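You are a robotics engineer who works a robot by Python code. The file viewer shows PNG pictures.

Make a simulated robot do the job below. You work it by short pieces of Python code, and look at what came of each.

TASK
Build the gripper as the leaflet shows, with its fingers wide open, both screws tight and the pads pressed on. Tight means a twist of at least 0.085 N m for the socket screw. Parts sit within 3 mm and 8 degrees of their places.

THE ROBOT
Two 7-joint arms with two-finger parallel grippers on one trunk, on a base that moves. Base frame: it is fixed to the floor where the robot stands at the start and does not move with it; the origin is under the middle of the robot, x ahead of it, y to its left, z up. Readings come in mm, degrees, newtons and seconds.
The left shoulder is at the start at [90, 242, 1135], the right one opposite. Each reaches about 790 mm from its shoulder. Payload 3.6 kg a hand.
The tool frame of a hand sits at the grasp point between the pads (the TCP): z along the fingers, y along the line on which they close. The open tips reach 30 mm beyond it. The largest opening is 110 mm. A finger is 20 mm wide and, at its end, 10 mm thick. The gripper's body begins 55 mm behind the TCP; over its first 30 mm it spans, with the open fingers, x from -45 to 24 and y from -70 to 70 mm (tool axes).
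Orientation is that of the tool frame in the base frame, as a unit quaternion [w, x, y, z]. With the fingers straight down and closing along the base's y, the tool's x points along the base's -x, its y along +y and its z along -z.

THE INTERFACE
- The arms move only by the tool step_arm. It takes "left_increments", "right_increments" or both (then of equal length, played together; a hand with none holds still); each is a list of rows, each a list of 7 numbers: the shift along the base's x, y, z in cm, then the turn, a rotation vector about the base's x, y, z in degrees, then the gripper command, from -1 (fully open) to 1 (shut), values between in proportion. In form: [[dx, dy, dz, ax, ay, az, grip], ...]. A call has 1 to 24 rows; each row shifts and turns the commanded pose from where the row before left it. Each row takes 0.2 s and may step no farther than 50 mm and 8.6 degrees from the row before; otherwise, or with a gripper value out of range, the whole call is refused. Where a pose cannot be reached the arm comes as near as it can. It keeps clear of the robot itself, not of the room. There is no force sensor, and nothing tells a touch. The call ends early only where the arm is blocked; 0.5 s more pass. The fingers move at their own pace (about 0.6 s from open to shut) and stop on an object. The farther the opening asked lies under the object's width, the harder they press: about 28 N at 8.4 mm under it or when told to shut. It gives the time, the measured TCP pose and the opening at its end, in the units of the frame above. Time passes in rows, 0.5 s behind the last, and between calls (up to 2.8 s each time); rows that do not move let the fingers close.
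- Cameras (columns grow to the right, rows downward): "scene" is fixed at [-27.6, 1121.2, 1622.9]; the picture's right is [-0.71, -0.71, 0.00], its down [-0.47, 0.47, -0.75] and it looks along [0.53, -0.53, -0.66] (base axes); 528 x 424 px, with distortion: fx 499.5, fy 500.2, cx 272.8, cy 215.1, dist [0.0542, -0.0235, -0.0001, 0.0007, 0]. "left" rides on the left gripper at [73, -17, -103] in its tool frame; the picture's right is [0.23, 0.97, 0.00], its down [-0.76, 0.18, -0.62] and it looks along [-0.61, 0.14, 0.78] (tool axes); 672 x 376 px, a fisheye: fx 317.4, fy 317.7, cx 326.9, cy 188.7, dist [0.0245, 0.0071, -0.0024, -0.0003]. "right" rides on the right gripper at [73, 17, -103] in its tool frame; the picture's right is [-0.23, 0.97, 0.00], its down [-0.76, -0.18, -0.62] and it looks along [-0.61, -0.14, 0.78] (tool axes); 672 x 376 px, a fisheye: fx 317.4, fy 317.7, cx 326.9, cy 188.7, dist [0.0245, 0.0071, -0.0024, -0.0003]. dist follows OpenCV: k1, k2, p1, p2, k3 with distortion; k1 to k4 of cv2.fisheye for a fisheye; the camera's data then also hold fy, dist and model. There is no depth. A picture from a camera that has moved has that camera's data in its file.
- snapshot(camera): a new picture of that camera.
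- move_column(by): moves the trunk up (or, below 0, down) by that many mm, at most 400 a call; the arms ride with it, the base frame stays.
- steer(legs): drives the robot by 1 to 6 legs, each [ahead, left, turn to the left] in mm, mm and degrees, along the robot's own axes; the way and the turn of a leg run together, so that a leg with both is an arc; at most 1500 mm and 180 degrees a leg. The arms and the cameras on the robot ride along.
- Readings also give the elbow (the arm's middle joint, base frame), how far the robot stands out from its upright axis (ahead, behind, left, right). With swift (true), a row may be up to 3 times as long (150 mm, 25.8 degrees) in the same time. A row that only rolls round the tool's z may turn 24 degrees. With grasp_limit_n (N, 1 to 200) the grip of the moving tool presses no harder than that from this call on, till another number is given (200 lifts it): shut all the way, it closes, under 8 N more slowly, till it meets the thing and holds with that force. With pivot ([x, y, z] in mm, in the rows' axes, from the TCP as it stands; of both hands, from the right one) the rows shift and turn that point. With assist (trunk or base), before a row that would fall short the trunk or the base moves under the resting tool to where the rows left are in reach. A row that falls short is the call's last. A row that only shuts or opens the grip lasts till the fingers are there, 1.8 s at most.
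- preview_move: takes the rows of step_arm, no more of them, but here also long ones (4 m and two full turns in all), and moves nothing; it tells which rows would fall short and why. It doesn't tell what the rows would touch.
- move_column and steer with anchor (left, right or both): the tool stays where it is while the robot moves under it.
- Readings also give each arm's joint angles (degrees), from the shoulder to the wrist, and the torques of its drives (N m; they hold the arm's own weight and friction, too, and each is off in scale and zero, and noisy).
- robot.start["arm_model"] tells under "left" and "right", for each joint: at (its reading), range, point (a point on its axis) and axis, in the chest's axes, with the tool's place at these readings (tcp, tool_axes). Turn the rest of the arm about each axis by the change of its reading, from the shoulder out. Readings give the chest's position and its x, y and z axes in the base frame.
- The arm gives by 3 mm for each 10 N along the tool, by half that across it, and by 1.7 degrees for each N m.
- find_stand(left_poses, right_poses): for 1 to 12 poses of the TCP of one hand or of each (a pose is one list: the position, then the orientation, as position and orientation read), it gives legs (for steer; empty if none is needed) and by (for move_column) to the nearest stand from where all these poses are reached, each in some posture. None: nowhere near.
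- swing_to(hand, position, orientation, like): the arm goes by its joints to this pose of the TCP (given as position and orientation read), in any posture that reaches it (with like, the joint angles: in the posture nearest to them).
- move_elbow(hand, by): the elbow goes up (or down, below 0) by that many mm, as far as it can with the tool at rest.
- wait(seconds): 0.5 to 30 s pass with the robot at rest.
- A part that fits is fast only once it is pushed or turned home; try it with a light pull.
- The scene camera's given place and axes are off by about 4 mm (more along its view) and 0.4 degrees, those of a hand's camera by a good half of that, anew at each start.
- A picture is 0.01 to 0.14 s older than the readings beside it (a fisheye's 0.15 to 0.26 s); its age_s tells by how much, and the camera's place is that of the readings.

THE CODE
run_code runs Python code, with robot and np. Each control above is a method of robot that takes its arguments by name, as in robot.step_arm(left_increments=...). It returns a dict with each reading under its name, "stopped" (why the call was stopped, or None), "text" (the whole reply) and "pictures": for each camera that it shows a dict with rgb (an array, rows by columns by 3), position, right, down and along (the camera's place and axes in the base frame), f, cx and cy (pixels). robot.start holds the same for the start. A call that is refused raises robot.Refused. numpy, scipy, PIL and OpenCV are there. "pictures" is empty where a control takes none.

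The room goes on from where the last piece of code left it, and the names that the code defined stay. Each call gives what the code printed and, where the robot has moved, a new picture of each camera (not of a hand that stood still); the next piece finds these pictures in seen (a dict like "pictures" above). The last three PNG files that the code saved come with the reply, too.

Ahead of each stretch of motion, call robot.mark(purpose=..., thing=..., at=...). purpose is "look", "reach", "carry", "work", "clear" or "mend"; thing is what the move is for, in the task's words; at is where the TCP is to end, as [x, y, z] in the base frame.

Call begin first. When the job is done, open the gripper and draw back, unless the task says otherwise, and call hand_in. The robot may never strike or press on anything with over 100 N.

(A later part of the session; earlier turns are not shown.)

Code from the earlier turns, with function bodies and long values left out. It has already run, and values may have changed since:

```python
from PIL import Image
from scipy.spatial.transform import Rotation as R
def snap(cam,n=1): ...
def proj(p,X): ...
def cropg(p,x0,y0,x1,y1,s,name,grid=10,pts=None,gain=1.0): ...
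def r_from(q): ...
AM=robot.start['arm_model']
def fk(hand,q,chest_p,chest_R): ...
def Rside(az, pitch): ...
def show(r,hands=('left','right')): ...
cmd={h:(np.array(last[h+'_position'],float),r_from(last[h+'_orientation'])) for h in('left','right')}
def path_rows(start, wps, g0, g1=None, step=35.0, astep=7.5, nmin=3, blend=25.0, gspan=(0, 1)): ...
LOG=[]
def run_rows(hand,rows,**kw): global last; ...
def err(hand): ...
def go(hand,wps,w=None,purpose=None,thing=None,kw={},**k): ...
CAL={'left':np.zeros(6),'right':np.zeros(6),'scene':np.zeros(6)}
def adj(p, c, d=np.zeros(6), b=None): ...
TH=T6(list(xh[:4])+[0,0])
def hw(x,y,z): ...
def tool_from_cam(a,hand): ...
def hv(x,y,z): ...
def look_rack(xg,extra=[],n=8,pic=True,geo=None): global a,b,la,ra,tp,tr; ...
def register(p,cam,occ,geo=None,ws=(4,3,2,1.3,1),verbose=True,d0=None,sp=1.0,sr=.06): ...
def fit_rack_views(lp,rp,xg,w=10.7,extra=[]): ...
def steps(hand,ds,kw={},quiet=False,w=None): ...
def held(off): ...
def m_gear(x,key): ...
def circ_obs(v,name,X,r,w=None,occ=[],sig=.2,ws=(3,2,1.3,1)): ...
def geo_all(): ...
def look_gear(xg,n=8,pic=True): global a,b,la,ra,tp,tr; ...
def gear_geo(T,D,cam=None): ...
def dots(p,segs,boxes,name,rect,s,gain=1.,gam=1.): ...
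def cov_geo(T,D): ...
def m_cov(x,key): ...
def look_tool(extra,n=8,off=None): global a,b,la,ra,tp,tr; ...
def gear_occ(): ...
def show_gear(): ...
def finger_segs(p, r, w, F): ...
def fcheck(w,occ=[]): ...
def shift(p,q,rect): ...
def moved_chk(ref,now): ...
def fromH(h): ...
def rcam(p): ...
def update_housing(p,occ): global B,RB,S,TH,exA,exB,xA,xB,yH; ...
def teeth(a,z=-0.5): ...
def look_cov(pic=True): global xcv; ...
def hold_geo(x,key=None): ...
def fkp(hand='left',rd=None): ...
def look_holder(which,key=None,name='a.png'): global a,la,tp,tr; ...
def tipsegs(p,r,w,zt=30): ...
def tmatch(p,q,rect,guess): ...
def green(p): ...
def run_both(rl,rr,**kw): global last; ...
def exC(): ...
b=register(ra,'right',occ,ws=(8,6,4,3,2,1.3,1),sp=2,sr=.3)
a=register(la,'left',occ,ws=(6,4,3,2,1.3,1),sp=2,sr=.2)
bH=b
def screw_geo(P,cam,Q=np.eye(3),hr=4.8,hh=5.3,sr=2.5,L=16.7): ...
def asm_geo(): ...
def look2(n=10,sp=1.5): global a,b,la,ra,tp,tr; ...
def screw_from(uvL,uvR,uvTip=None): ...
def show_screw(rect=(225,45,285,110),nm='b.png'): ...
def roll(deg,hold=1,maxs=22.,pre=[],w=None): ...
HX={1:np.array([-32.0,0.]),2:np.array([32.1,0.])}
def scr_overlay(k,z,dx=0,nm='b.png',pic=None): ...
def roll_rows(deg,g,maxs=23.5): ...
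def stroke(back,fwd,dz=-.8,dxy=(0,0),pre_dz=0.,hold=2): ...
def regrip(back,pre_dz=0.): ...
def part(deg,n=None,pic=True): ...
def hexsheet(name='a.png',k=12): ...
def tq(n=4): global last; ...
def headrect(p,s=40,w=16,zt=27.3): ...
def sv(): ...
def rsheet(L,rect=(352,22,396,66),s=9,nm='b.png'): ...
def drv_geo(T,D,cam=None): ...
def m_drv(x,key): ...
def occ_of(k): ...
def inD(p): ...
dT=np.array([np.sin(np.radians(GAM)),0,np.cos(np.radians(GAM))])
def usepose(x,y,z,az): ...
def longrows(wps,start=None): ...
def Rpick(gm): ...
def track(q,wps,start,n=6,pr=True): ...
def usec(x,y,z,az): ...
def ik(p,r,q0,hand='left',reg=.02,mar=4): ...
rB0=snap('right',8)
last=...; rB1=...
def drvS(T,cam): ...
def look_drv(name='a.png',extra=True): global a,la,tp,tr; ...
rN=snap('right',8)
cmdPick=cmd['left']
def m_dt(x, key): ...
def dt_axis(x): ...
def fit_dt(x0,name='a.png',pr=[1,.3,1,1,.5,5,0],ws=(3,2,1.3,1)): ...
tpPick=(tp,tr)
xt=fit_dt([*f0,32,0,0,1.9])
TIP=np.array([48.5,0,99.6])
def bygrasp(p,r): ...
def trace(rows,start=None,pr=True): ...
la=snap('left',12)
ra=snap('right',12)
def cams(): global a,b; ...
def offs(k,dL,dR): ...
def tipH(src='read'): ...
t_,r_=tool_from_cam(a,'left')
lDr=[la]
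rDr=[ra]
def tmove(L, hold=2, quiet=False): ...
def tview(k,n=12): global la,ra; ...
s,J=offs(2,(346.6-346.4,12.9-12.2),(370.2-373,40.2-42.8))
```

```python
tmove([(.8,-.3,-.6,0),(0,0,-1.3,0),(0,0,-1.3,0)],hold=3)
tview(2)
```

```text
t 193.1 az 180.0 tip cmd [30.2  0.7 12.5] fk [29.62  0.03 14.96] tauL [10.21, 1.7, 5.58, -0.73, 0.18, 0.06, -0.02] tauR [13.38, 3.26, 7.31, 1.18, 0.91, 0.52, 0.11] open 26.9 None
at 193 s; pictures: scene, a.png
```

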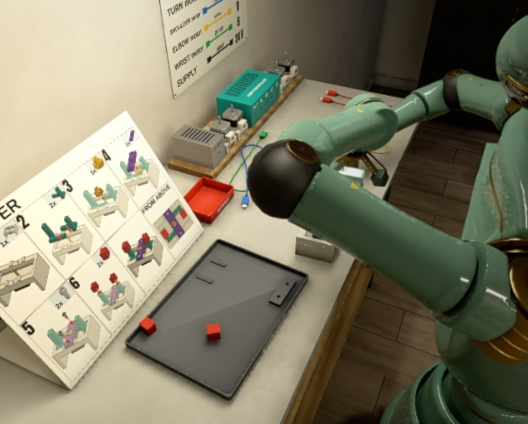

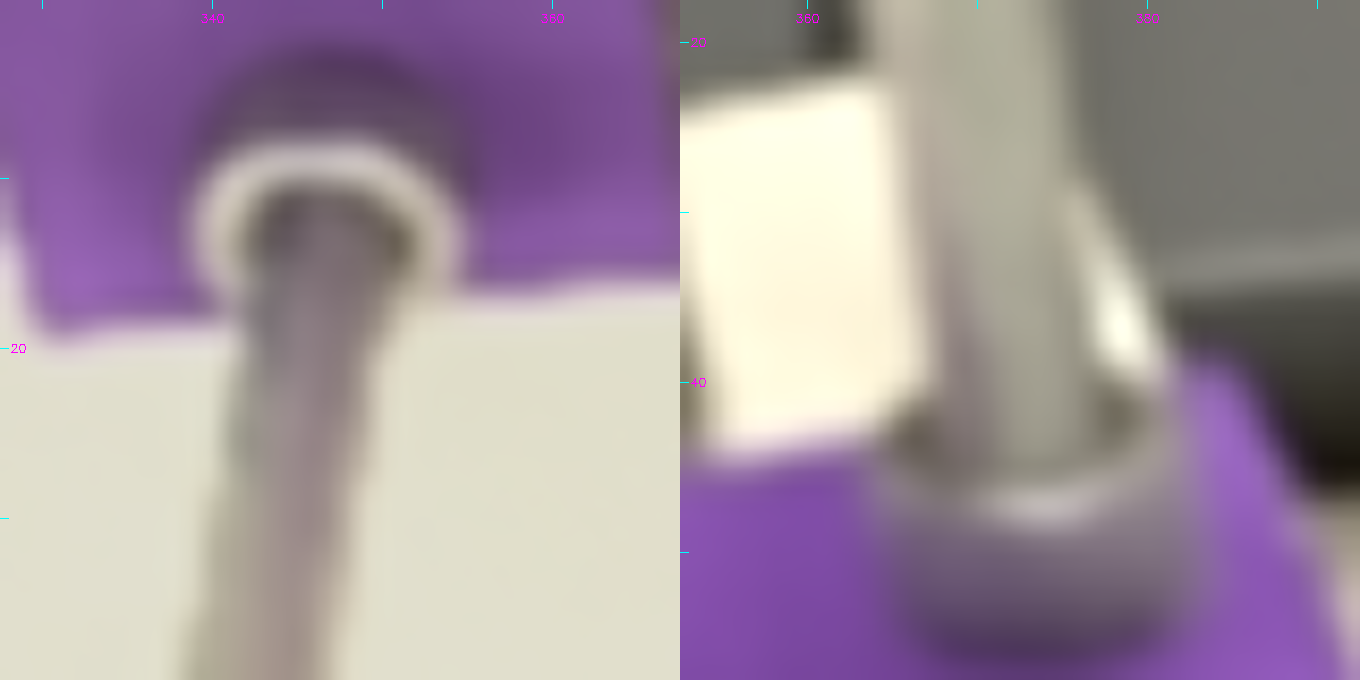

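```python
def headpos(p,ref=None):
    # centroid-free: bright ring of the head in the left picture, by template
    return shift(ref,p,(336,2,358,14))
tmove([(0,0,0,-5),(0,0,-.2,-6),(0,0,0,-5)],hold=2)
tview(2)
```

```text
t 194.2 az 164.0 tip cmd [30.2  0.7 12.3] fk [29.98  0.5  12.64] tauL [12.58, 0.83, 7.14, -1.27, -0.41, -0.11, 0.03] tauR [12.05, 3.59, 7.64, 1.59, 1.21, 0.33, -0.08] open 26.9 None
at 194 s; pictures: scene, left, a.png
```

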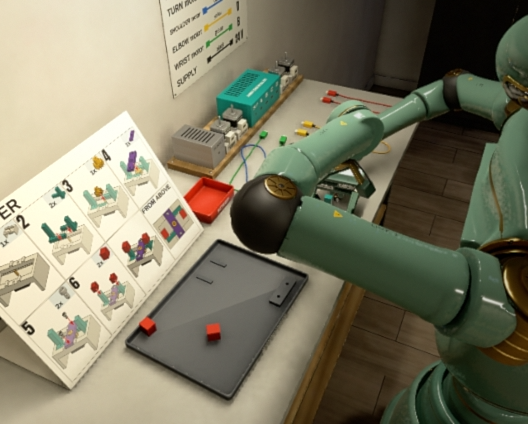

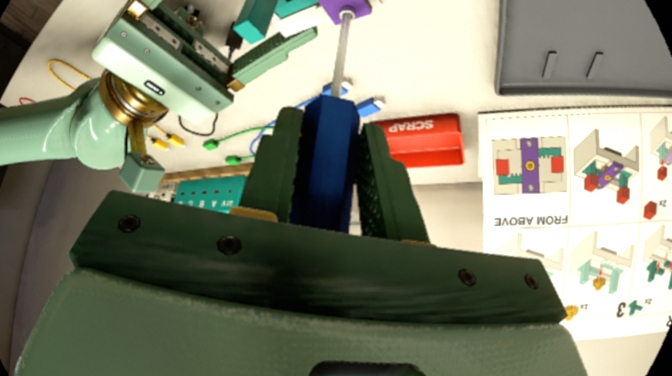

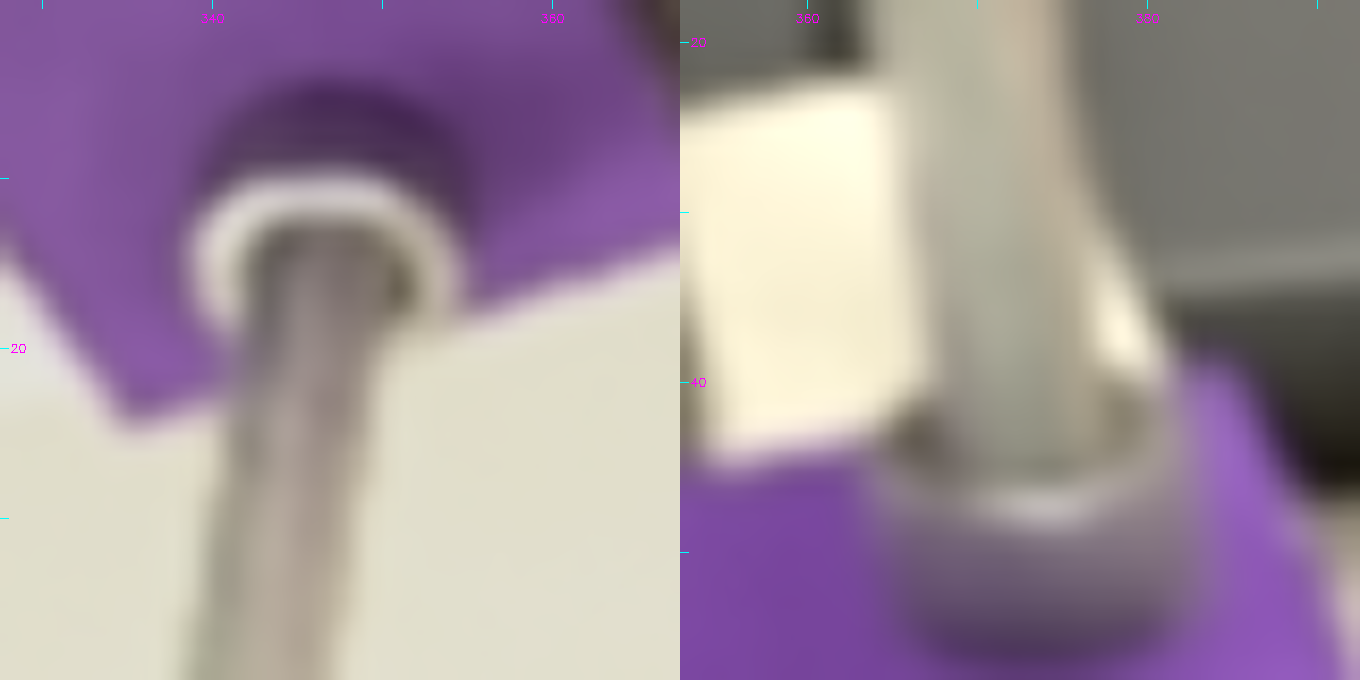

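```python
TT=[]
def tturn(n,da=-6,dz=0.,lim=-.2):
    for i in range(n):
        tmove([(0,0,dz if i==0 else 0,da)],hold=1,quiet=True)
        M=cmd['left'][1].as_matrix();az=np.degrees(np.arctan2(M[1,0],M[0,0]))%360
        TT.append(dict(LOG[-1],az=az))
        print('az %.0f'%az,'fk',tipH('fk'),'L',last['left_joint torques'],'R',last['right_joint torques'],'open',last['left_opening'],'eyaw %.2f'%err('left')[1][2])
        if last['stopped'] or last['left_joint torques'][6]<lim: break
tmove([(0,0,-1.,-3)],hold=1)
tturn(4)
tview(2)
```

```text
t 194.8 az 161.0 tip cmd [30.2  0.7 11.3] fk [29.68  0.52 12.55] tauL [11.83, 0.9, 6.47, -0.7, -0.42, -0.34, 0.0] tauR [12.67, 3.47, 7.37, 1.68, 1.11, 0.33, -0.04] open 26.9 None
az 155 fk [30.42  0.85 12.84] L [11.51, 0.86, 6.86, -1.13, -0.48, -0.17, -0.07] R [13.28, 2.9, 7.57, 1.43, 1.06, 0.49, -0.01] open 26.9 eyaw 0.26
az 149 fk [29.79  0.24 12.15] L [13.17, 1.32, 8.01, -0.97, -0.85, 0.18, -0.05] R [12.04, 3.45, 6.93, 2.18, 1.05, 0.51, -0.01] open 26.9 eyaw 0.05
az 143 fk [30.65  0.63 12.7 ] L [11.71, 0.19, 7.35, 0.04, -0.21, 0.31, -0.18] R [12.86, 2.46, 7.29, 1.82, 0.96, 0.39, -0.07] open 26.9 eyaw 0.60
az 137 fk [30.12  0.7  12.4 ] L [11.59, 0.23, 7.53, 0.32, -0.14, 0.52, -0.22] R [12.34, 2.7, 7.7, 1.41, 1.13, 0.41, -0.13] open 26.9 eyaw 0.43
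at 197 s; pictures: scene, left, a.png
```

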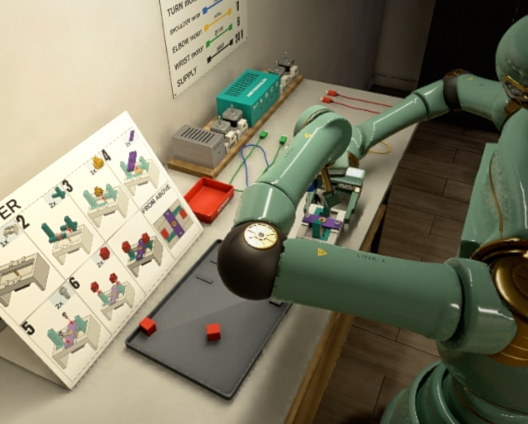

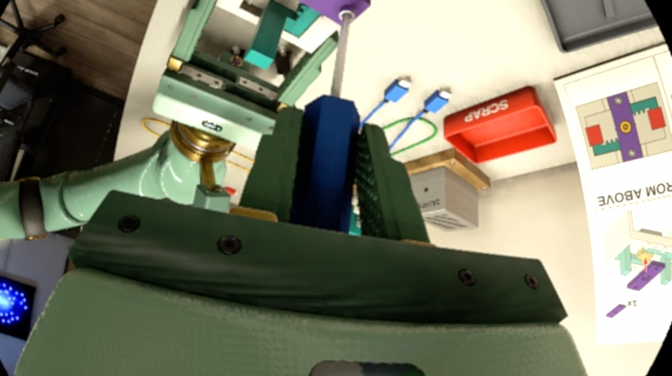

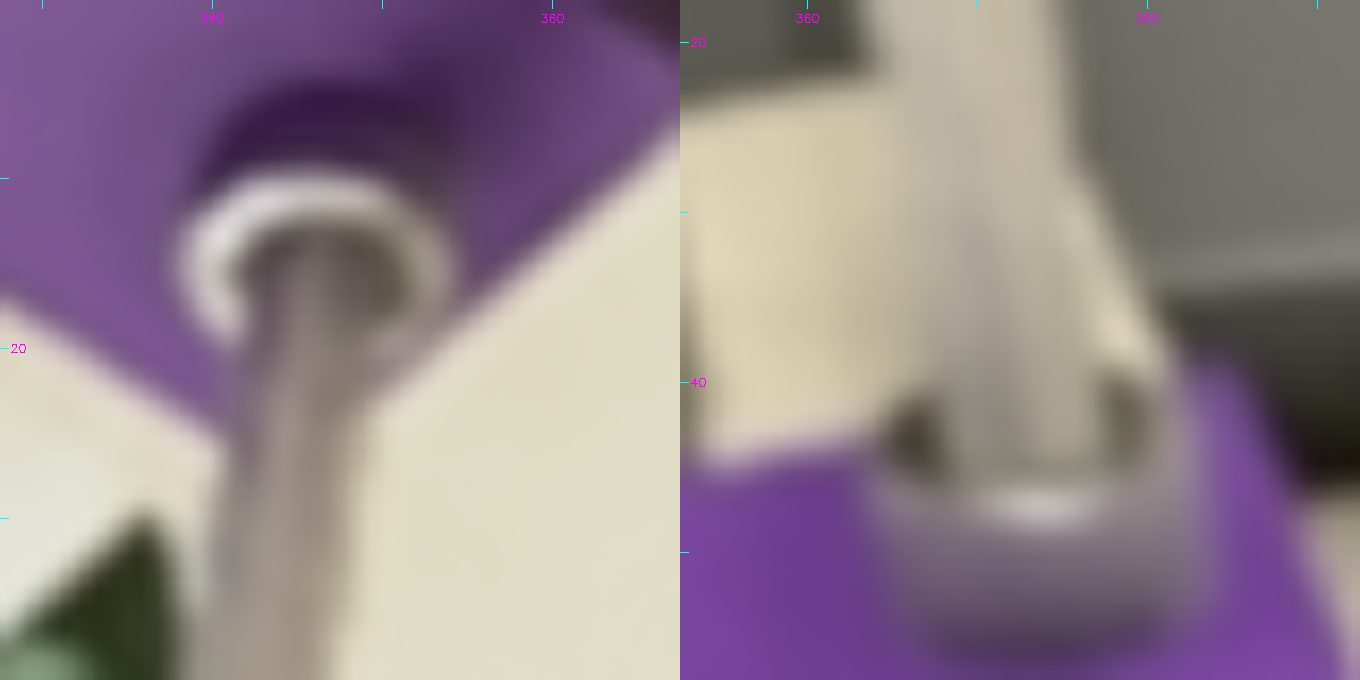

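```python
def chain(rd,hand='left'):
    m=AM[hand];q=rd[hand+'_joint angles'];C=np.array(rd['chest axes']).T;c=np.array(rd['chest position'])
    Rr=np.eye(3);t=np.zeros(3);P=[];A=[];RR=[]
    for i in range(7):
        a_=np.array(m['axis'][i]);a_=a_/np.linalg.norm(a_);p=np.array(m['point'][i])
        P.append((c+C@(Rr@p+t))/1000);A.append(C@Rr@a_)
        Ri=R.from_rotvec(a_*np.radians(q[i]-m['at'][i])).as_matrix();t=t+Rr@(p-Ri@p);Rr=Rr@Ri;RR.append(C@Rr)
    return P,A,RR,(c+C@(Rr@np.array(m['tcp'])+t))/1000,C@Rr@np.array(m['tool_axes']).T
def greg(rd,i):
    P,A,RR,_,_=chain(rd);u=np.cross([0,0,1.],A[i])
    return np.r_[np.concatenate([u@RR[j] for j in range(i,7)]),1]
data=[l for l in LOG if 'left_joint torques' in l and 'chest axes' in l]
nfit=len(data)-4
GM=[];SD=[]
for i in range(7):
    X=np.array([greg(l,i) for l in data[:nfit]]);y=np.array([l['left_joint torques'][i] for l in data[:nfit]]);w=np.ones(len(y))
    for it in range(20):
        be=np.linalg.solve(X.T@(X*w[:,None])+np.eye(X.shape[1])*.01,X.T@(w*y));r=y-X@be;s_=1.48*np.median(np.abs(r));w=1/(1+(r/(1.5*s_))**2)
    GM.append(be);SD.append(s_)
print(len(data),np.round(SD,3))
def wrench(rd,pt=None,pr=True):
    P,A,RR,t,M=chain(rd);pt=t+M@(TIP if pt is None else pt)/1000
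    res=np.array([rd['left_joint torques'][i]-greg(rd,i)@GM[i] for i in range(7)])
    J=np.array([np.r_[np.cross(A[i],pt-P[i])@TH[1],A[i][2]] for i in range(7)])
    W=1/np.array(SD);s=np.linalg.lstsq(J*W[:,None],res*W,rcond=None)[0];sd=np.sqrt(np.diag(np.linalg.inv((J.T*W**2)@J)))
    if pr: print('t',rd['t'],'F,T applied',np.round(s,3).tolist(),'sd',np.round(sd,3).tolist(),'j7 coef %.2f'%J[6,3],'res',res)
    return s
for l in data[-9:]: wrench(l)
```

```text
109 [0.49 0.56 0.27 0.27 0.1  0.1  0.05]
t 190.5 F,T applied [-0.299, -0.168, 0.743, -0.064] sd [0.446, 0.489, 0.865, 0.056] j7 coef 0.85 res [-0.17  0.25  0.45  0.13 -0.06  0.02 -0.04]
t 191.8 F,T applied [-0.308, 0.269, 1.173, 0.024] sd [0.434, 0.528, 0.868, 0.056] j7 coef 0.85 res [ 0.36 -0.37  0.34 -0.23  0.01 -0.06  0.01]
t 193.1 F,T applied [-0.943, 0.803, -3.072, 0.033] sd [0.438, 0.529, 0.869, 0.056] j7 coef 0.85 res [-1.29 -0.28 -1.2   0.54  0.68  0.2   0.  ]
t 194.2 F,T applied [-0.002, 0.647, 0.899, 0.098] sd [0.41, 0.59, 0.857, 0.055] j7 coef 0.85 res [ 0.74 -0.16  0.03 -0.43  0.02 -0.12  0.05]
t 194.8 F,T applied [0.579, 1.228, -0.728, 0.085] sd [0.401, 0.602, 0.853, 0.055] j7 coef 0.85 res [-0.08  0.08 -0.71  0.05 -0.01 -0.39  0.02]
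t 195.4 F,T applied [1.075, 0.303, -1.131, 0.009] sd [0.387, 0.619, 0.843, 0.055] j7 coef 0.85 res [-0.54  0.26 -0.43 -0.51 -0.12 -0.29 -0.05]
t 196.3 F,T applied [1.462, -0.777, 1.307, 0.01] sd [0.372, 0.635, 0.832, 0.055] j7 coef 0.85 res [ 1.    0.91  0.62 -0.51 -0.55 -0.01 -0.03]
t 196.8 F,T applied [-0.068, -0.364, -0.778, -0.202] sd [0.361, 0.648, 0.82, 0.054] j7 coef 0.85 res [-0.56 -0.08 -0.12  0.36  0.03  0.05 -0.16]
t 197.3 F,T applied [-0.103, -1.11, -1.073, -0.262] sd [0.344, 0.65, 0.806, 0.054] j7 coef 0.85 res [-0.81  0.05 -0.04  0.51  0.03  0.2  -0.2 ]
at 197 s; pictures: none, as the robot has not moved
```

```python
tmove([(0,0,.8,4)],hold=0,quiet=True)
t=tipH('cmd');print(t)
wps=[usepose(t[0],t[1],19,142),usepose(20,.7,25,150),usepose(-25,.7,24,183),usepose(-33.9,.7,17.3,190)]
go('left',wps,purpose='carry',thing='hex driver',step=14,astep=7,blend=5)
steps('left',[[0,0,0]]*2,quiet=True);wrench(last);print(tipH('cmd'),tipH('fk'))
tview(1)
```

```text
[30.2  0.7 12.1]
t 200.2 stopped None
left [411.9, 479.2, 1038.8] yaw 9.71 z [0.5259, 0.0952, -0.8452] open 26.9
   q [138.1, 2.1, -102.3, 122.5, 109.9, -86.0, 137.1] tau [8.89, 3.65, 5.52, -1.67, -0.25, 0.02, 0.02]
   err [-0.9  -0.13 -0.4 ] [ 0.3  -0.26 -0.13]
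t 200.7 F,T applied [-1.206, 0.31, -0.684, 0.001] sd [0.457, 0.486, 0.97, 0.056] j7 coef 0.85 res [-0.54 -0.16 -0.05  0.33  0.39  0.29 -0.01]
[-33.9   0.7  17.3] [-35.64   0.77  19.19]
at 201 s; pictures: scene, left, a.png
```

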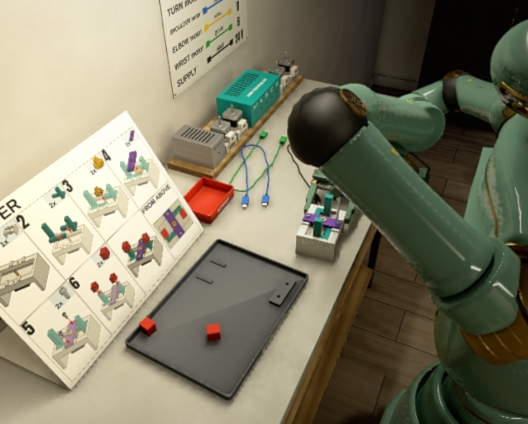

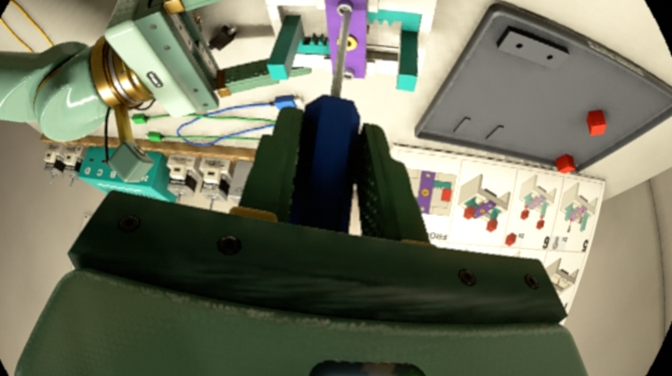

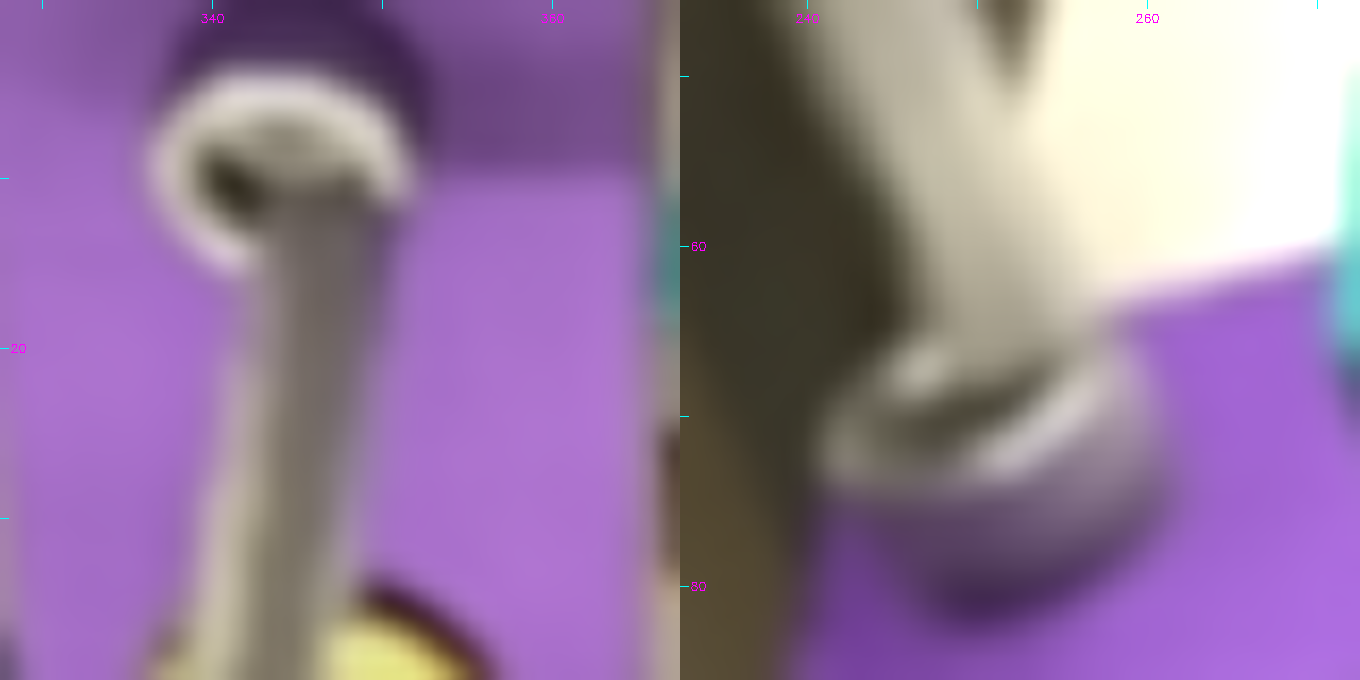

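```python
s,J=offs(1,(346.7-343.8,13.2-9.6),(252.3-250.3,65.3-69.3))
dz=-(s[2]-1.2)
robot.mark(purpose='work',thing='socket screw',at=[float(v) for v in cmd['left'][0]+hv(-s[0],-s[1],-5)])
tmove([(-s[0]*.7,-s[1]*.7,min(dz,0)*.3,0),(-s[0]*.3,-s[1]*.3,min(dz,0)*.7,0)],hold=3)
tview(1)
```

```text
tip-socket H [1.53 1.73 1.25] res [-0.24 -0.44  0.21 -0.36]
t 201.8 az 190.0 tip cmd [-35.43  -1.03  17.25] fk [-37.74  -0.55  18.81] tauL [8.73, 4.19, 5.68, -1.98, -0.23, -0.14, -0.03] tauR [11.7, 4.47, 6.75, 0.14, 0.8, -0.01, 0.05] open 26.9 None
at 202 s; pictures: scene, a.png
```

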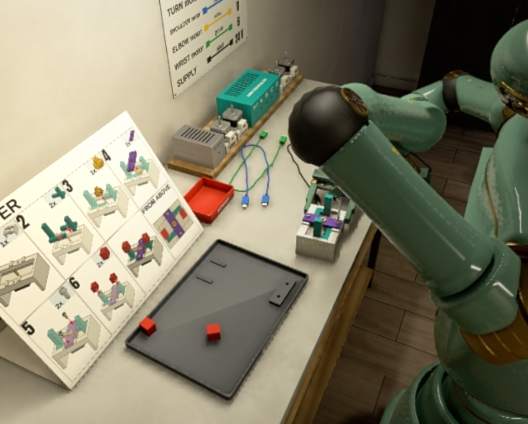

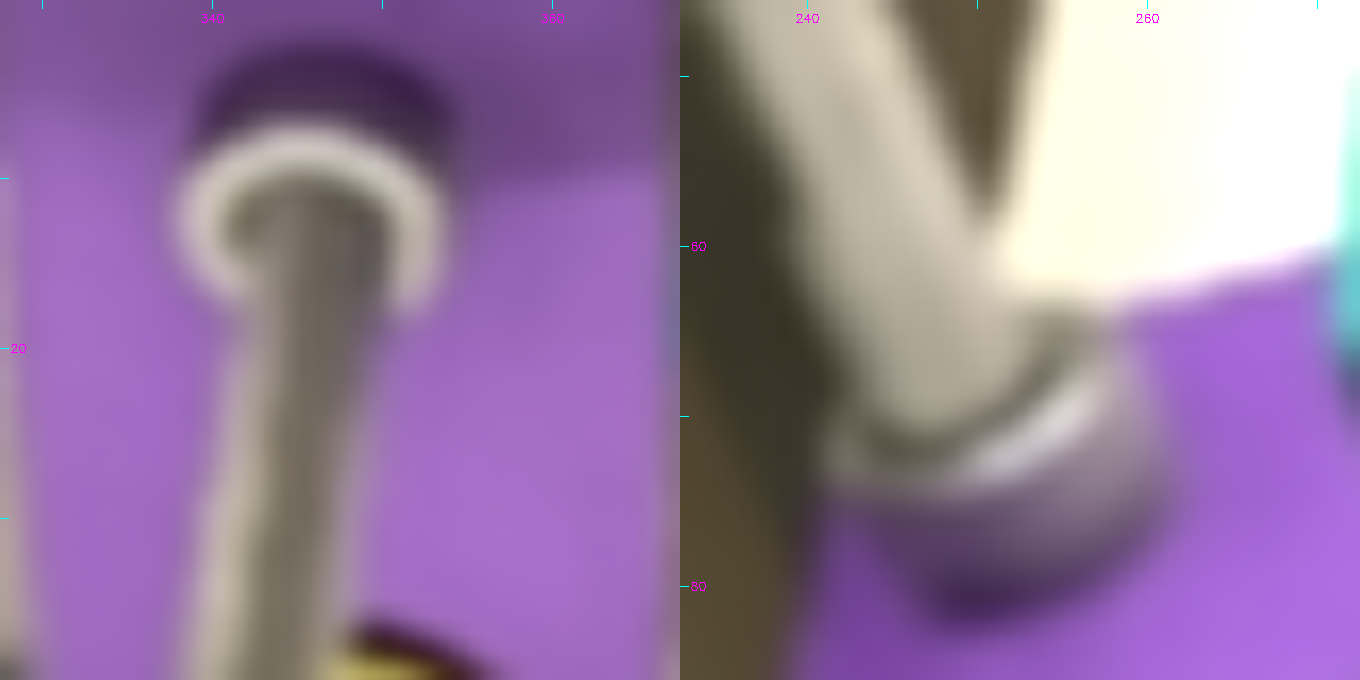

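```python
s,J=offs(1,(346.7-345.4,13.2-12.8),(248.2-250.3,68-69.3))
tmove([(-s[0]*.7,-s[1]*.7,-.5,0),(0,0,-1.2,0),(0,0,-1.1,0)],hold=2);wrench(last)
tview(1)
```

```text
tip-socket H [-0.82  0.75  0.9 ] res [-0.26 -0.48  0.23 -0.39]
t 202.9 az 190.0 tip cmd [-34.86  -1.55  14.45] fk [-37.04  -0.68  15.57] tauL [8.07, 3.12, 5.88, -2.03, -0.28, 0.37, 0.08] tauR [11.76, 3.53, 7.28, 0.56, 1.03, 0.1, -0.05] open 26.9 None
t 202.9 F,T applied [-1.061, -1.82, -2.393, 0.014] sd [0.456, 0.481, 0.973, 0.055] j7 coef 0.85 res [-1.3  -1.05  0.29 -0.01  0.23  0.64  0.1 ]
at 203 s; pictures: scene, left, a.png
```

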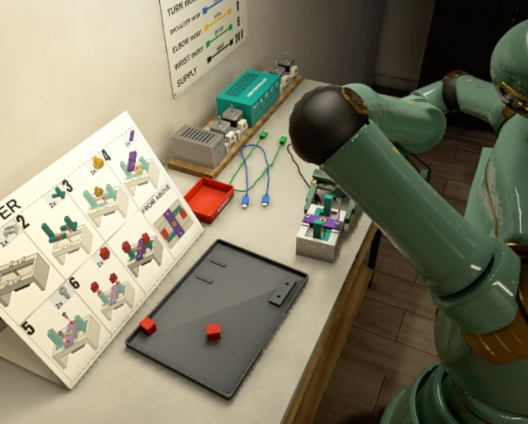

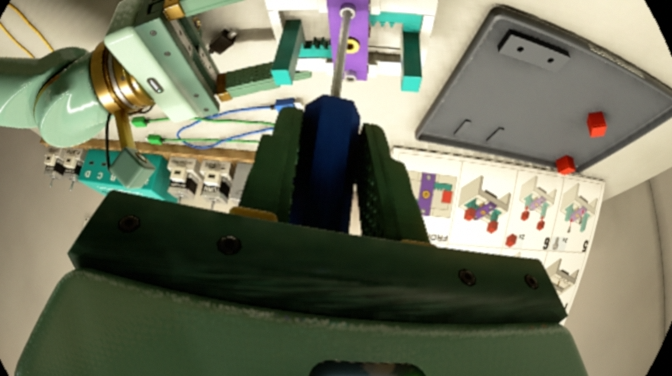

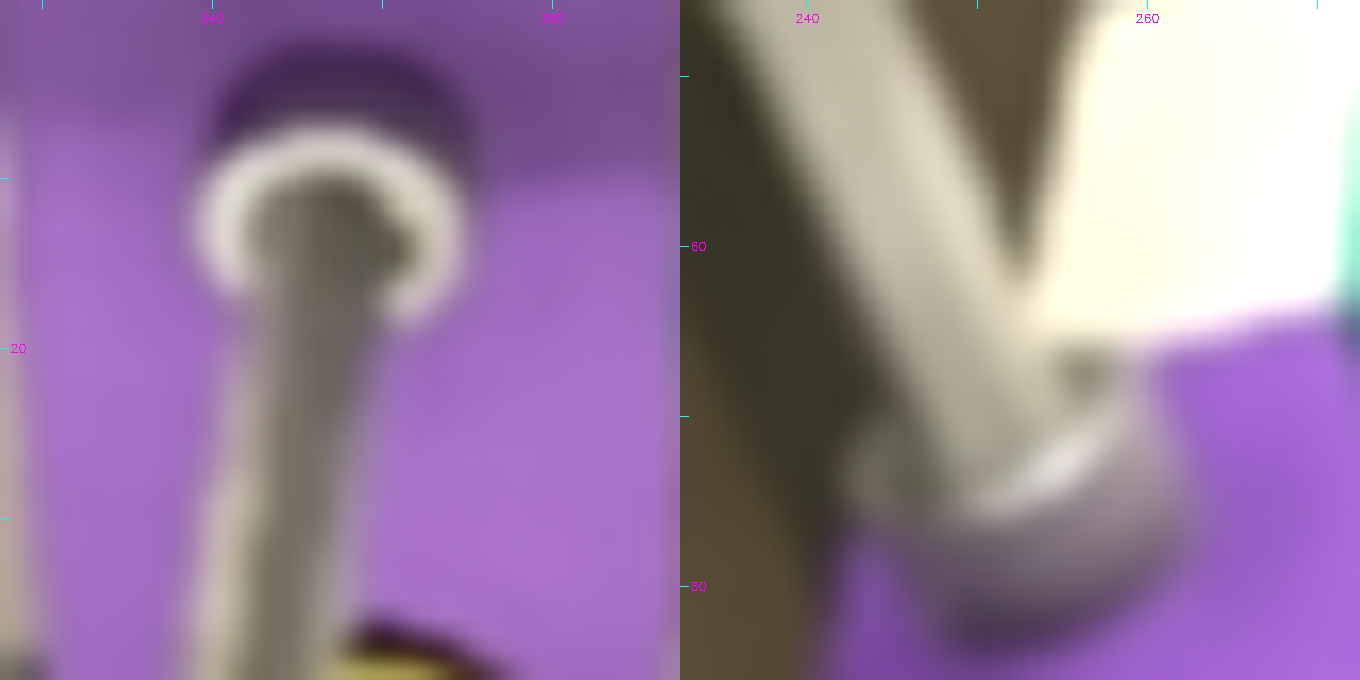

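```python
regs={'nearwall':(260,160,425,215),'cover far':(350,40,400,80),'cover near':(238,85,275,115),'postA top':(270,35,320,70),'tray':(420,0,560,50),'plug':(590,130,660,230)}
for nm,q in[('rB0',rB0),('rB1',rB1),('rN',rN)]+[('d%d'%i,q) for i,q in enumerate(rDr)]:
    o=[]
    for k,rc in regs.items():
        try:o.append(shift(rB0,q,rc)[:2].tolist())
        except Exception as e:o.append(None)
    print(nm,o)
print(last['right_position'],last['right_orientation'],last['right_opening'])
Image.fromarray(ra['rgb']).resize((1344,752),Image.BICUBIC).save('b.png')
```

```text
rB0 [[0.0, 0.0], [0.0, 0.0], [0.0, 0.0], [0.0, 0.0], [0.0, -0.0], [0.0, 0.0]]
rB1 [[-0.09, 0.0], [0.06, 0.07], [0.32, 0.0], [-0.13, -0.16], [1.77, 0.45], [2.66, 1.03]]
rN [[0.05, 0.06], [0.02, 0.04], [0.25, 0.0], [-0.05, -0.05], [2.06, 0.74], [0.98, -0.34]]
d0 [[0.02, -0.12], [-0.28, 0.02], [0.25, 0.02], [-0.27, -0.18], [1.87, 0.12], [1.41, 0.06]]
d1 [[0.05, -0.08], [-0.24, -0.05], [0.41, -0.02], [-0.21, -0.11], [1.63, 0.0], [1.21, -0.18]]
d2 [[0.02, -0.11], [-0.24, 0.04], [0.47, 0.02], [-0.22, -0.09], [1.57, 0.09], [1.4, -0.38]]
d3 [[0.01, -0.08], [-0.34, 0.05], [0.44, 0.04], [0.07, 0.04], [1.81, 0.26], [1.41, 0.2]]
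d4 [[0.13, -0.08], [-0.61, 0.06], [0.3, 0.06], [0.13, 0.41], [0.07, -0.3], [0.75, -1.84]]
d5 [[-0.12, -0.39], [-0.25, -2.43], [-0.4, -2.09], [-0.82, 3.33], [2.71, 0.42], [2.1, 1.48]]
d6 [[-0.1, -0.39], [-0.3, -2.33], [-0.33, -2.02], [-0.78, 3.13], [2.56, 0.4], [1.99, 1.2]]
d7 [[-0.42, -0.36], [-0.53, -0.98], [0.08, -0.67], [-0.51, -0.25], [2.94, -0.53], [2.37, 0.48]]
[480.9, 436.5, 909.3] [-0.514, 0.422, 0.674, 0.322] 79.9
at 203 s; pictures: b.png
```

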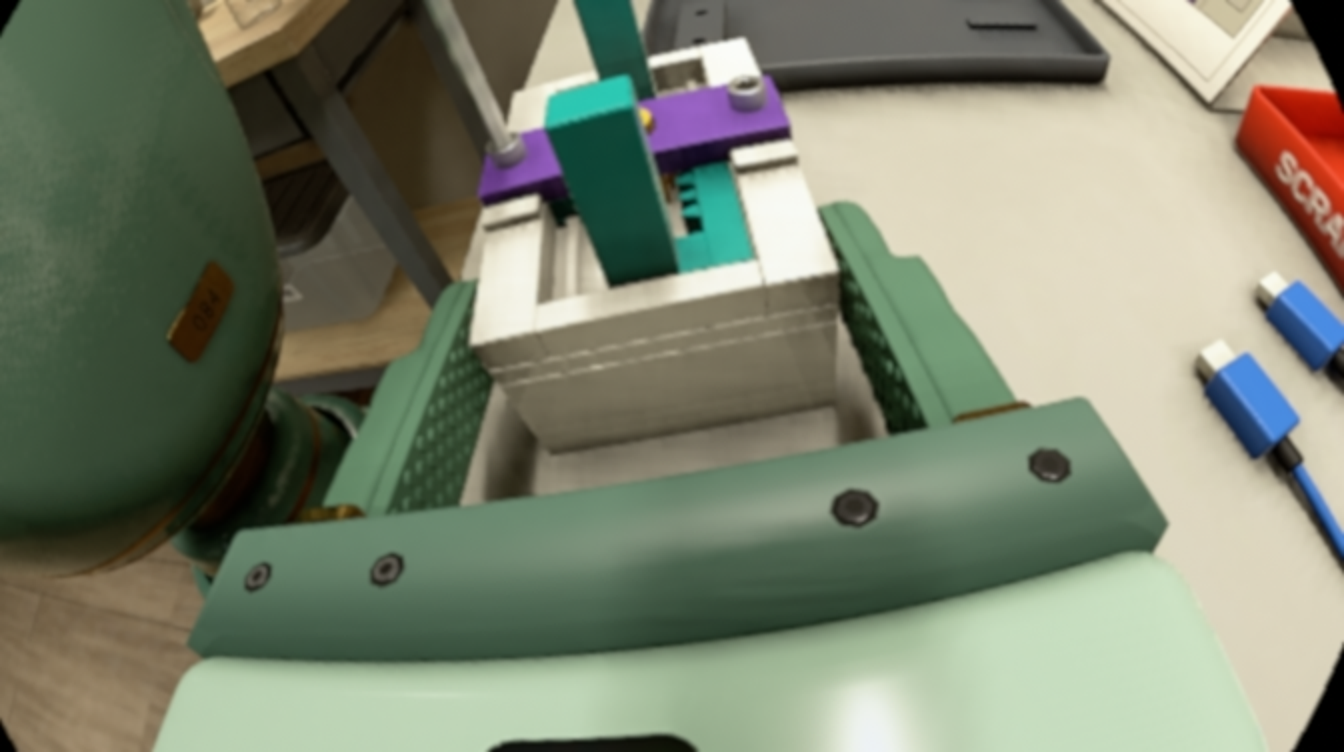

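```python
tmove([(0,.3,-.8,-4),(0,.2,-.6,-6),(0,0,0,-6)],hold=2);wrench(last)
tview(1)
```

```text
t 204.0 az 174.0 tip cmd [-34.86  -1.05  13.05] fk [-37.15  -0.84  14.29] tauL [9.74, 1.52, 6.21, -1.69, -0.41, 0.33, 0.12] tauR [12.21, 2.34, 7.62, 0.75, 1.21, 0.24, -0.08] open 26.9 None
t 204.0 F,T applied [-0.811, -1.703, -1.291, 0.063] sd [0.429, 0.551, 0.974, 0.055] j7 coef 0.85 res [-0.07 -1.1   0.17 -0.04  0.1   0.51  0.14]
at 204 s; pictures: scene, left, a.png
```

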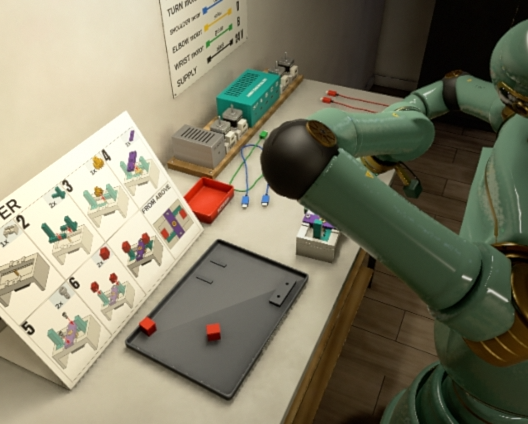

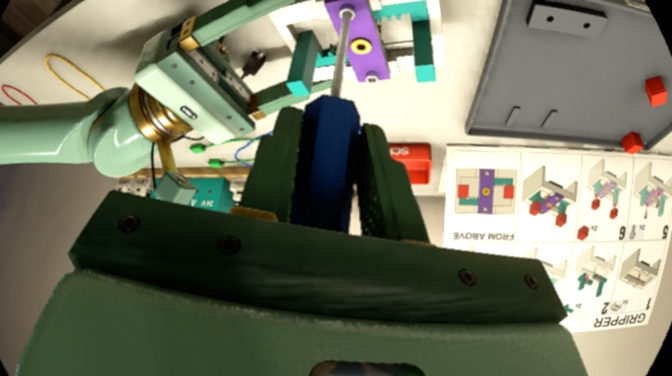

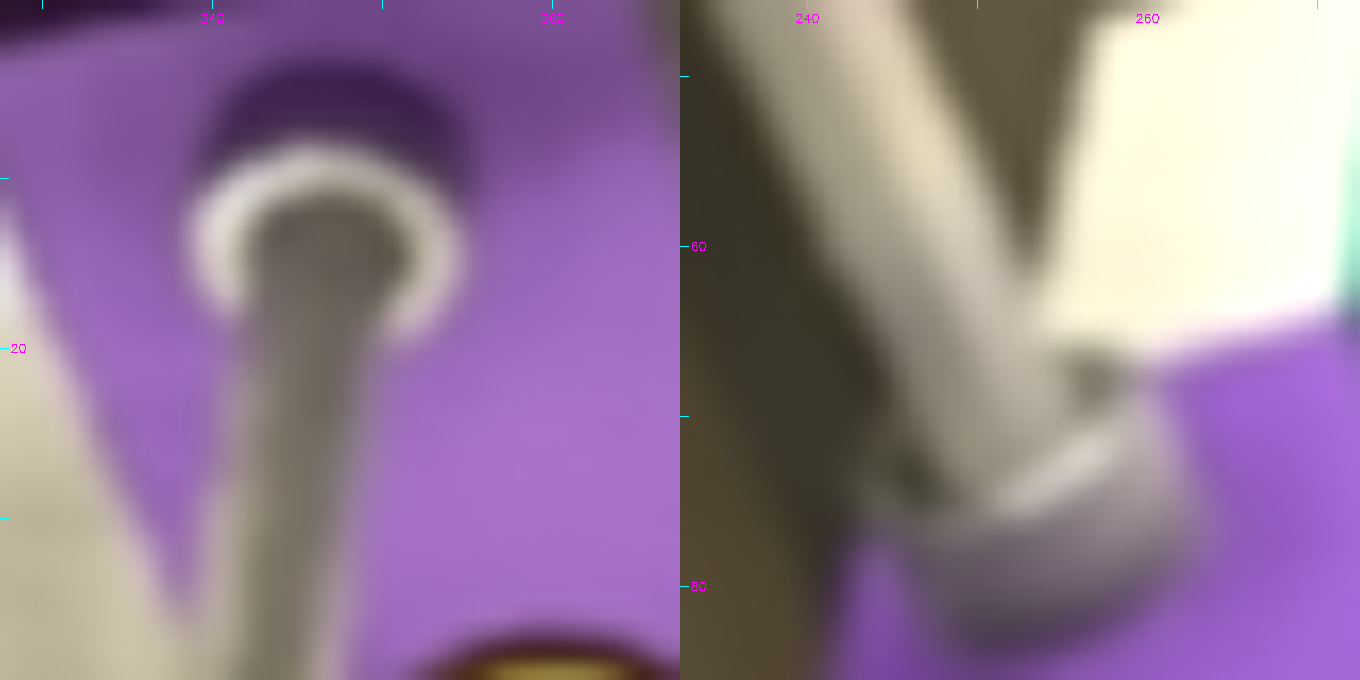

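```python
tmove([(.4,.8,-.8,-3),(0,.2,-.8,-4)],hold=2);wrench(last)
tview(1)
```

```text
t 204.9 az 167.0 tip cmd [-34.46  -0.05  11.45] fk [-36.62  -0.11  12.65] tauL [10.31, 1.18, 6.43, -1.67, -0.46, 0.22, -0.01] tauR [11.57, 2.36, 7.6, 1.34, 1.27, 0.47, -0.02] open 26.9 None
t 204.9 F,T applied [-0.526, -1.141, -0.422, -0.039] sd [0.413, 0.588, 0.969, 0.056] j7 coef 0.85 res [ 0.29 -0.73  0.2  -0.27  0.04  0.34  0.01]
at 205 s; pictures: scene, left, a.png
```

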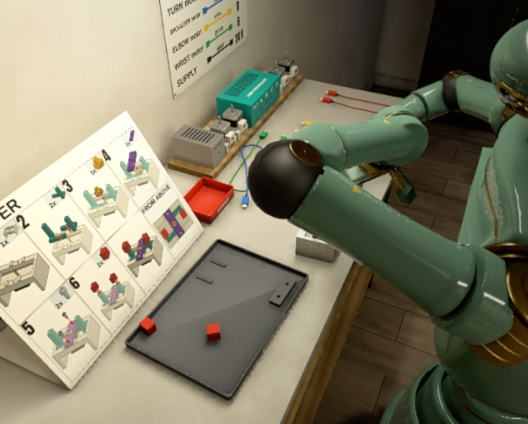

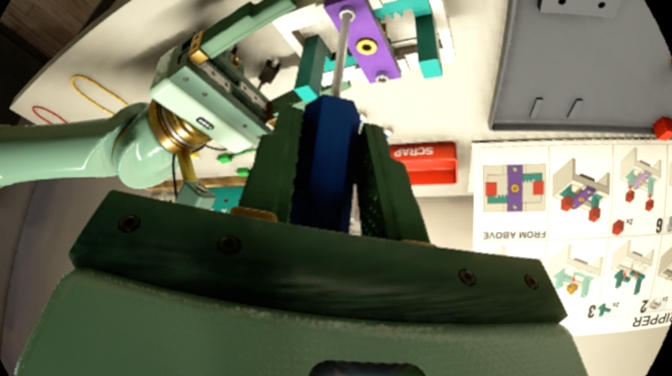

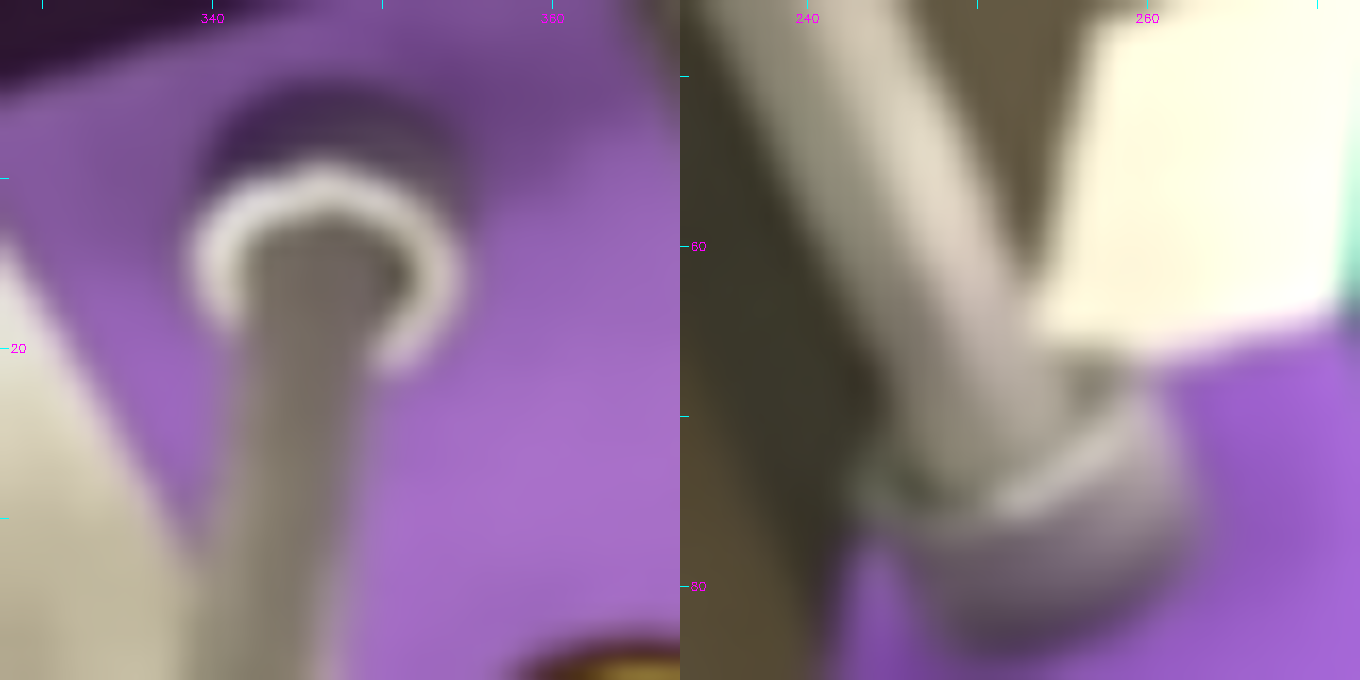

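```python
hit=0
for i in range(12):
    tmove([(.1,.3,-.6,-5) if i==0 else (0,0,0,-5)],hold=1,quiet=True)
    s=wrench(last,pr=False);M=cmd['left'][1].as_matrix()
    print('az %.0f'%(np.degrees(np.arctan2(M[1,0],M[0,0]))%360),'FT',s,'j7',last['left_joint torques'][6],'fk',tipH('fk'),'open',last['left_opening'])
    if s[3]<-.13: hit+=1
    if last['stopped'] or s[3]<-.24 or hit>=2: break
tview(1)
```

```text
az 162 FT [ 0.42 -0.54 -1.03  0.03] j7 0.0 fk [-36.4    0.42  12.67] open 26.9
az 157 FT [ 0.69 -0.75 -1.01  0.01] j7 -0.02 fk [-36.03   0.19  13.1 ] open 26.9
az 152 FT [ 0.99 -0.13 -1.    0.01] j7 -0.05 fk [-36.18   0.49  13.03] open 26.9
az 147 FT [-0.41 -0.94 -0.7  -0.19] j7 -0.15 fk [-36.23  -0.33  13.32] open 26.9
az 142 FT [-0.44 -2.25 -1.09 -0.28] j7 -0.19 fk [-36.23   0.53  12.88] open 26.9
at 208 s; pictures: scene, left, a.png
```

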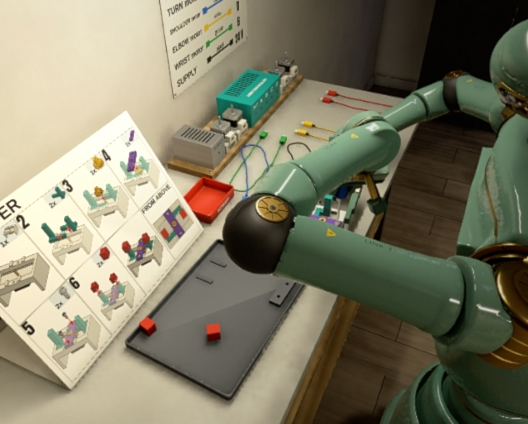

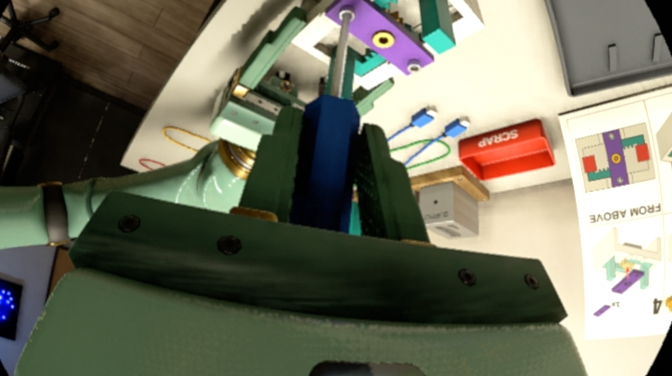

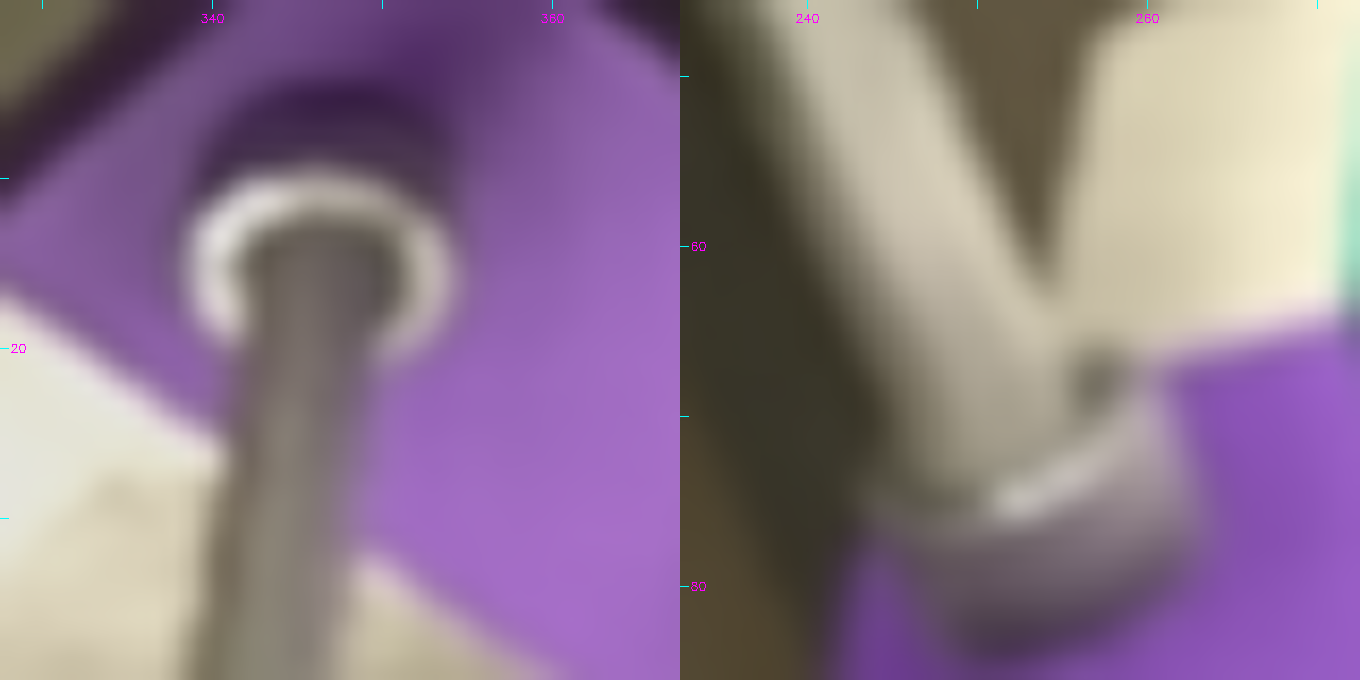

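```python
robot.mark(purpose='clear',thing='socket screw',at=[float(v) for v in cmd['left'][0]+[0,0,8]])
tmove([(0,.3,0,5),(0,0,1,4),(0,0,2.5,0)],hold=0,quiet=True)
t=tipH('cmd')
pk,rk=cmdPick
wps=[usepose(t[0],t[1],32,150),usepose(-25,20,60,143),bygrasp(hw(55,125,150),Rside(125,108)),bygrasp([528,715,995],Rside(112,75)),(pk+[0,0,35],rk),(pk+[0,0,9],rk)]
rows=path_rows(cmd['left'],wps,1.,step=30,astep=7.6,blend=14)
o=trace(rows)
pv=robot.preview_move(left_increments=rows[:24]);print(len(rows),pv['text'])
if 'every row' in pv['text']:
    robot.mark(purpose='carry',thing='hex driver',at=[float(v) for v in pk])
    run_rows('left',rows+[[0,0,0,0,0,0,1.]]*2);show(last);print(err('left'))
    la=snap('left',12);a=adj(la,CAL['left']);tp,tr=tool_from_cam(a,'left')
    xt2=fit_dt(xt);print(inD(tp),inD(tpPick[0]))
    ra=snap('right',8);print([shift(rB0,ra,rc)[:2].tolist() for rc in regs.values()])
```

```text
[-34.   1.  27.] [-41.  10. 137.] [-98.  93. 298.] [-121.   96.  186.]
[-29.  12.  48.] [-35.  22. 158.] [-86. 109. 319.] [-109.  114.  207.]
[-18.  33.  60.] [-22.  41. 170.] [-64. 127. 334.] [-87. 137. 221.]
[-2. 60. 59.] [ -4.  63. 170.] [-38. 144. 338.] [-62. 160. 227.]
[15. 88. 59.] [ 14.  85. 170.] [-11. 159. 342.] [-36. 183. 233.]
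[ 31. 115.  59.] [ 33. 107. 169.] [ 15. 174. 346.] [-10. 205. 238.]
[ 49. 142.  58.] [ 51. 128. 168.] [ 40. 187. 349.] [ 16. 225. 243.]
[ 70. 163.  50.] [ 72. 137. 158.] [ 65. 178. 343.] [ 42. 228. 243.]
[ 92. 182.  40.] [ 94. 144. 144.] [ 89. 162. 333.] [ 69. 225. 239.]
[115. 200.  32.] [115. 150. 131.] [112. 146. 321.] [ 94. 220. 235.]
[139. 218.  25.] [137. 156. 117.] [135. 130. 306.] [120. 215. 229.]
[161. 234.  20.] [157. 162. 104.] [154. 114. 288.] [143. 207. 222.]
[170. 244.  15.] [163. 162.  89.] [157.  92. 266.] [148. 193. 212.]
[175. 252.  11.] [167. 161.  75.] [157.  70. 241.] [150. 177. 200.]
[181. 258.   9.] [170. 160.  60.] [157.  49. 214.] [152. 160. 186.]
[186. 263.   7.] [174. 160.  46.] [157.  30. 184.] [154. 144. 171.]
[192. 266.   5.] [177. 159.  31.] [157.  14. 152.] [155. 128. 153.]
[196. 267.   3.] [180. 158.  15.] [157.  -1. 117.] [157. 113. 132.]
[197. 267. -13.] [181. 158.  -1.] [157.  -1.  99.] [157. 112. 115.]
[197. 267. -22.] [181. 158. -10.] [157.  -1.  91.] [157. 112. 107.]
20 every row is in reach
t 213.1 stopped None
left [551.9, 716.1, 901.8] yaw -72.69 z [-0.249, 0.8099, -0.5311] open 26.9
   q [100.1, -13.0, -127.2, 42.1, 134.3, -140.8, 12.6] tau [16.88, 0.34, 3.35, -1.79, -0.56, -0.69, -0.01]
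right [481.4, 436.5, 909.1] yaw -64.12 z [-0.4188, 0.8702, -0.2595] open 79.9
   q [71.4, 58.9, -85.3, 107.6, -40.6, 49.9, -109.2] tau [11.47, 3.16, 7.5, 0.95, 1.04, 0.27, -0.13]
(array([ 1.44,  0.29, -0.05]), array([-0.05, -0.12,  0.09]))
n [331] mad px 0.25 
 x [ 9.3   0.06 34.95 32.32  0.2  -1.59  1.9 ] 
 sd [0.15 0.07 0.38 0.29 0.07 0.27 0.  ]
axis,tip [0.53 0.   0.85] [49.4   0.32 98.33]
[-35.7  -1.1  22.8] [-35.4  -0.2  11.9]
[[-0.35, -0.39], [-0.38, -0.29], [0.07, -0.2], [0.05, -0.22], [3.89, 1.93], [1.5, 0.07]]
at 213 s; pictures: scene, left, a.png
```

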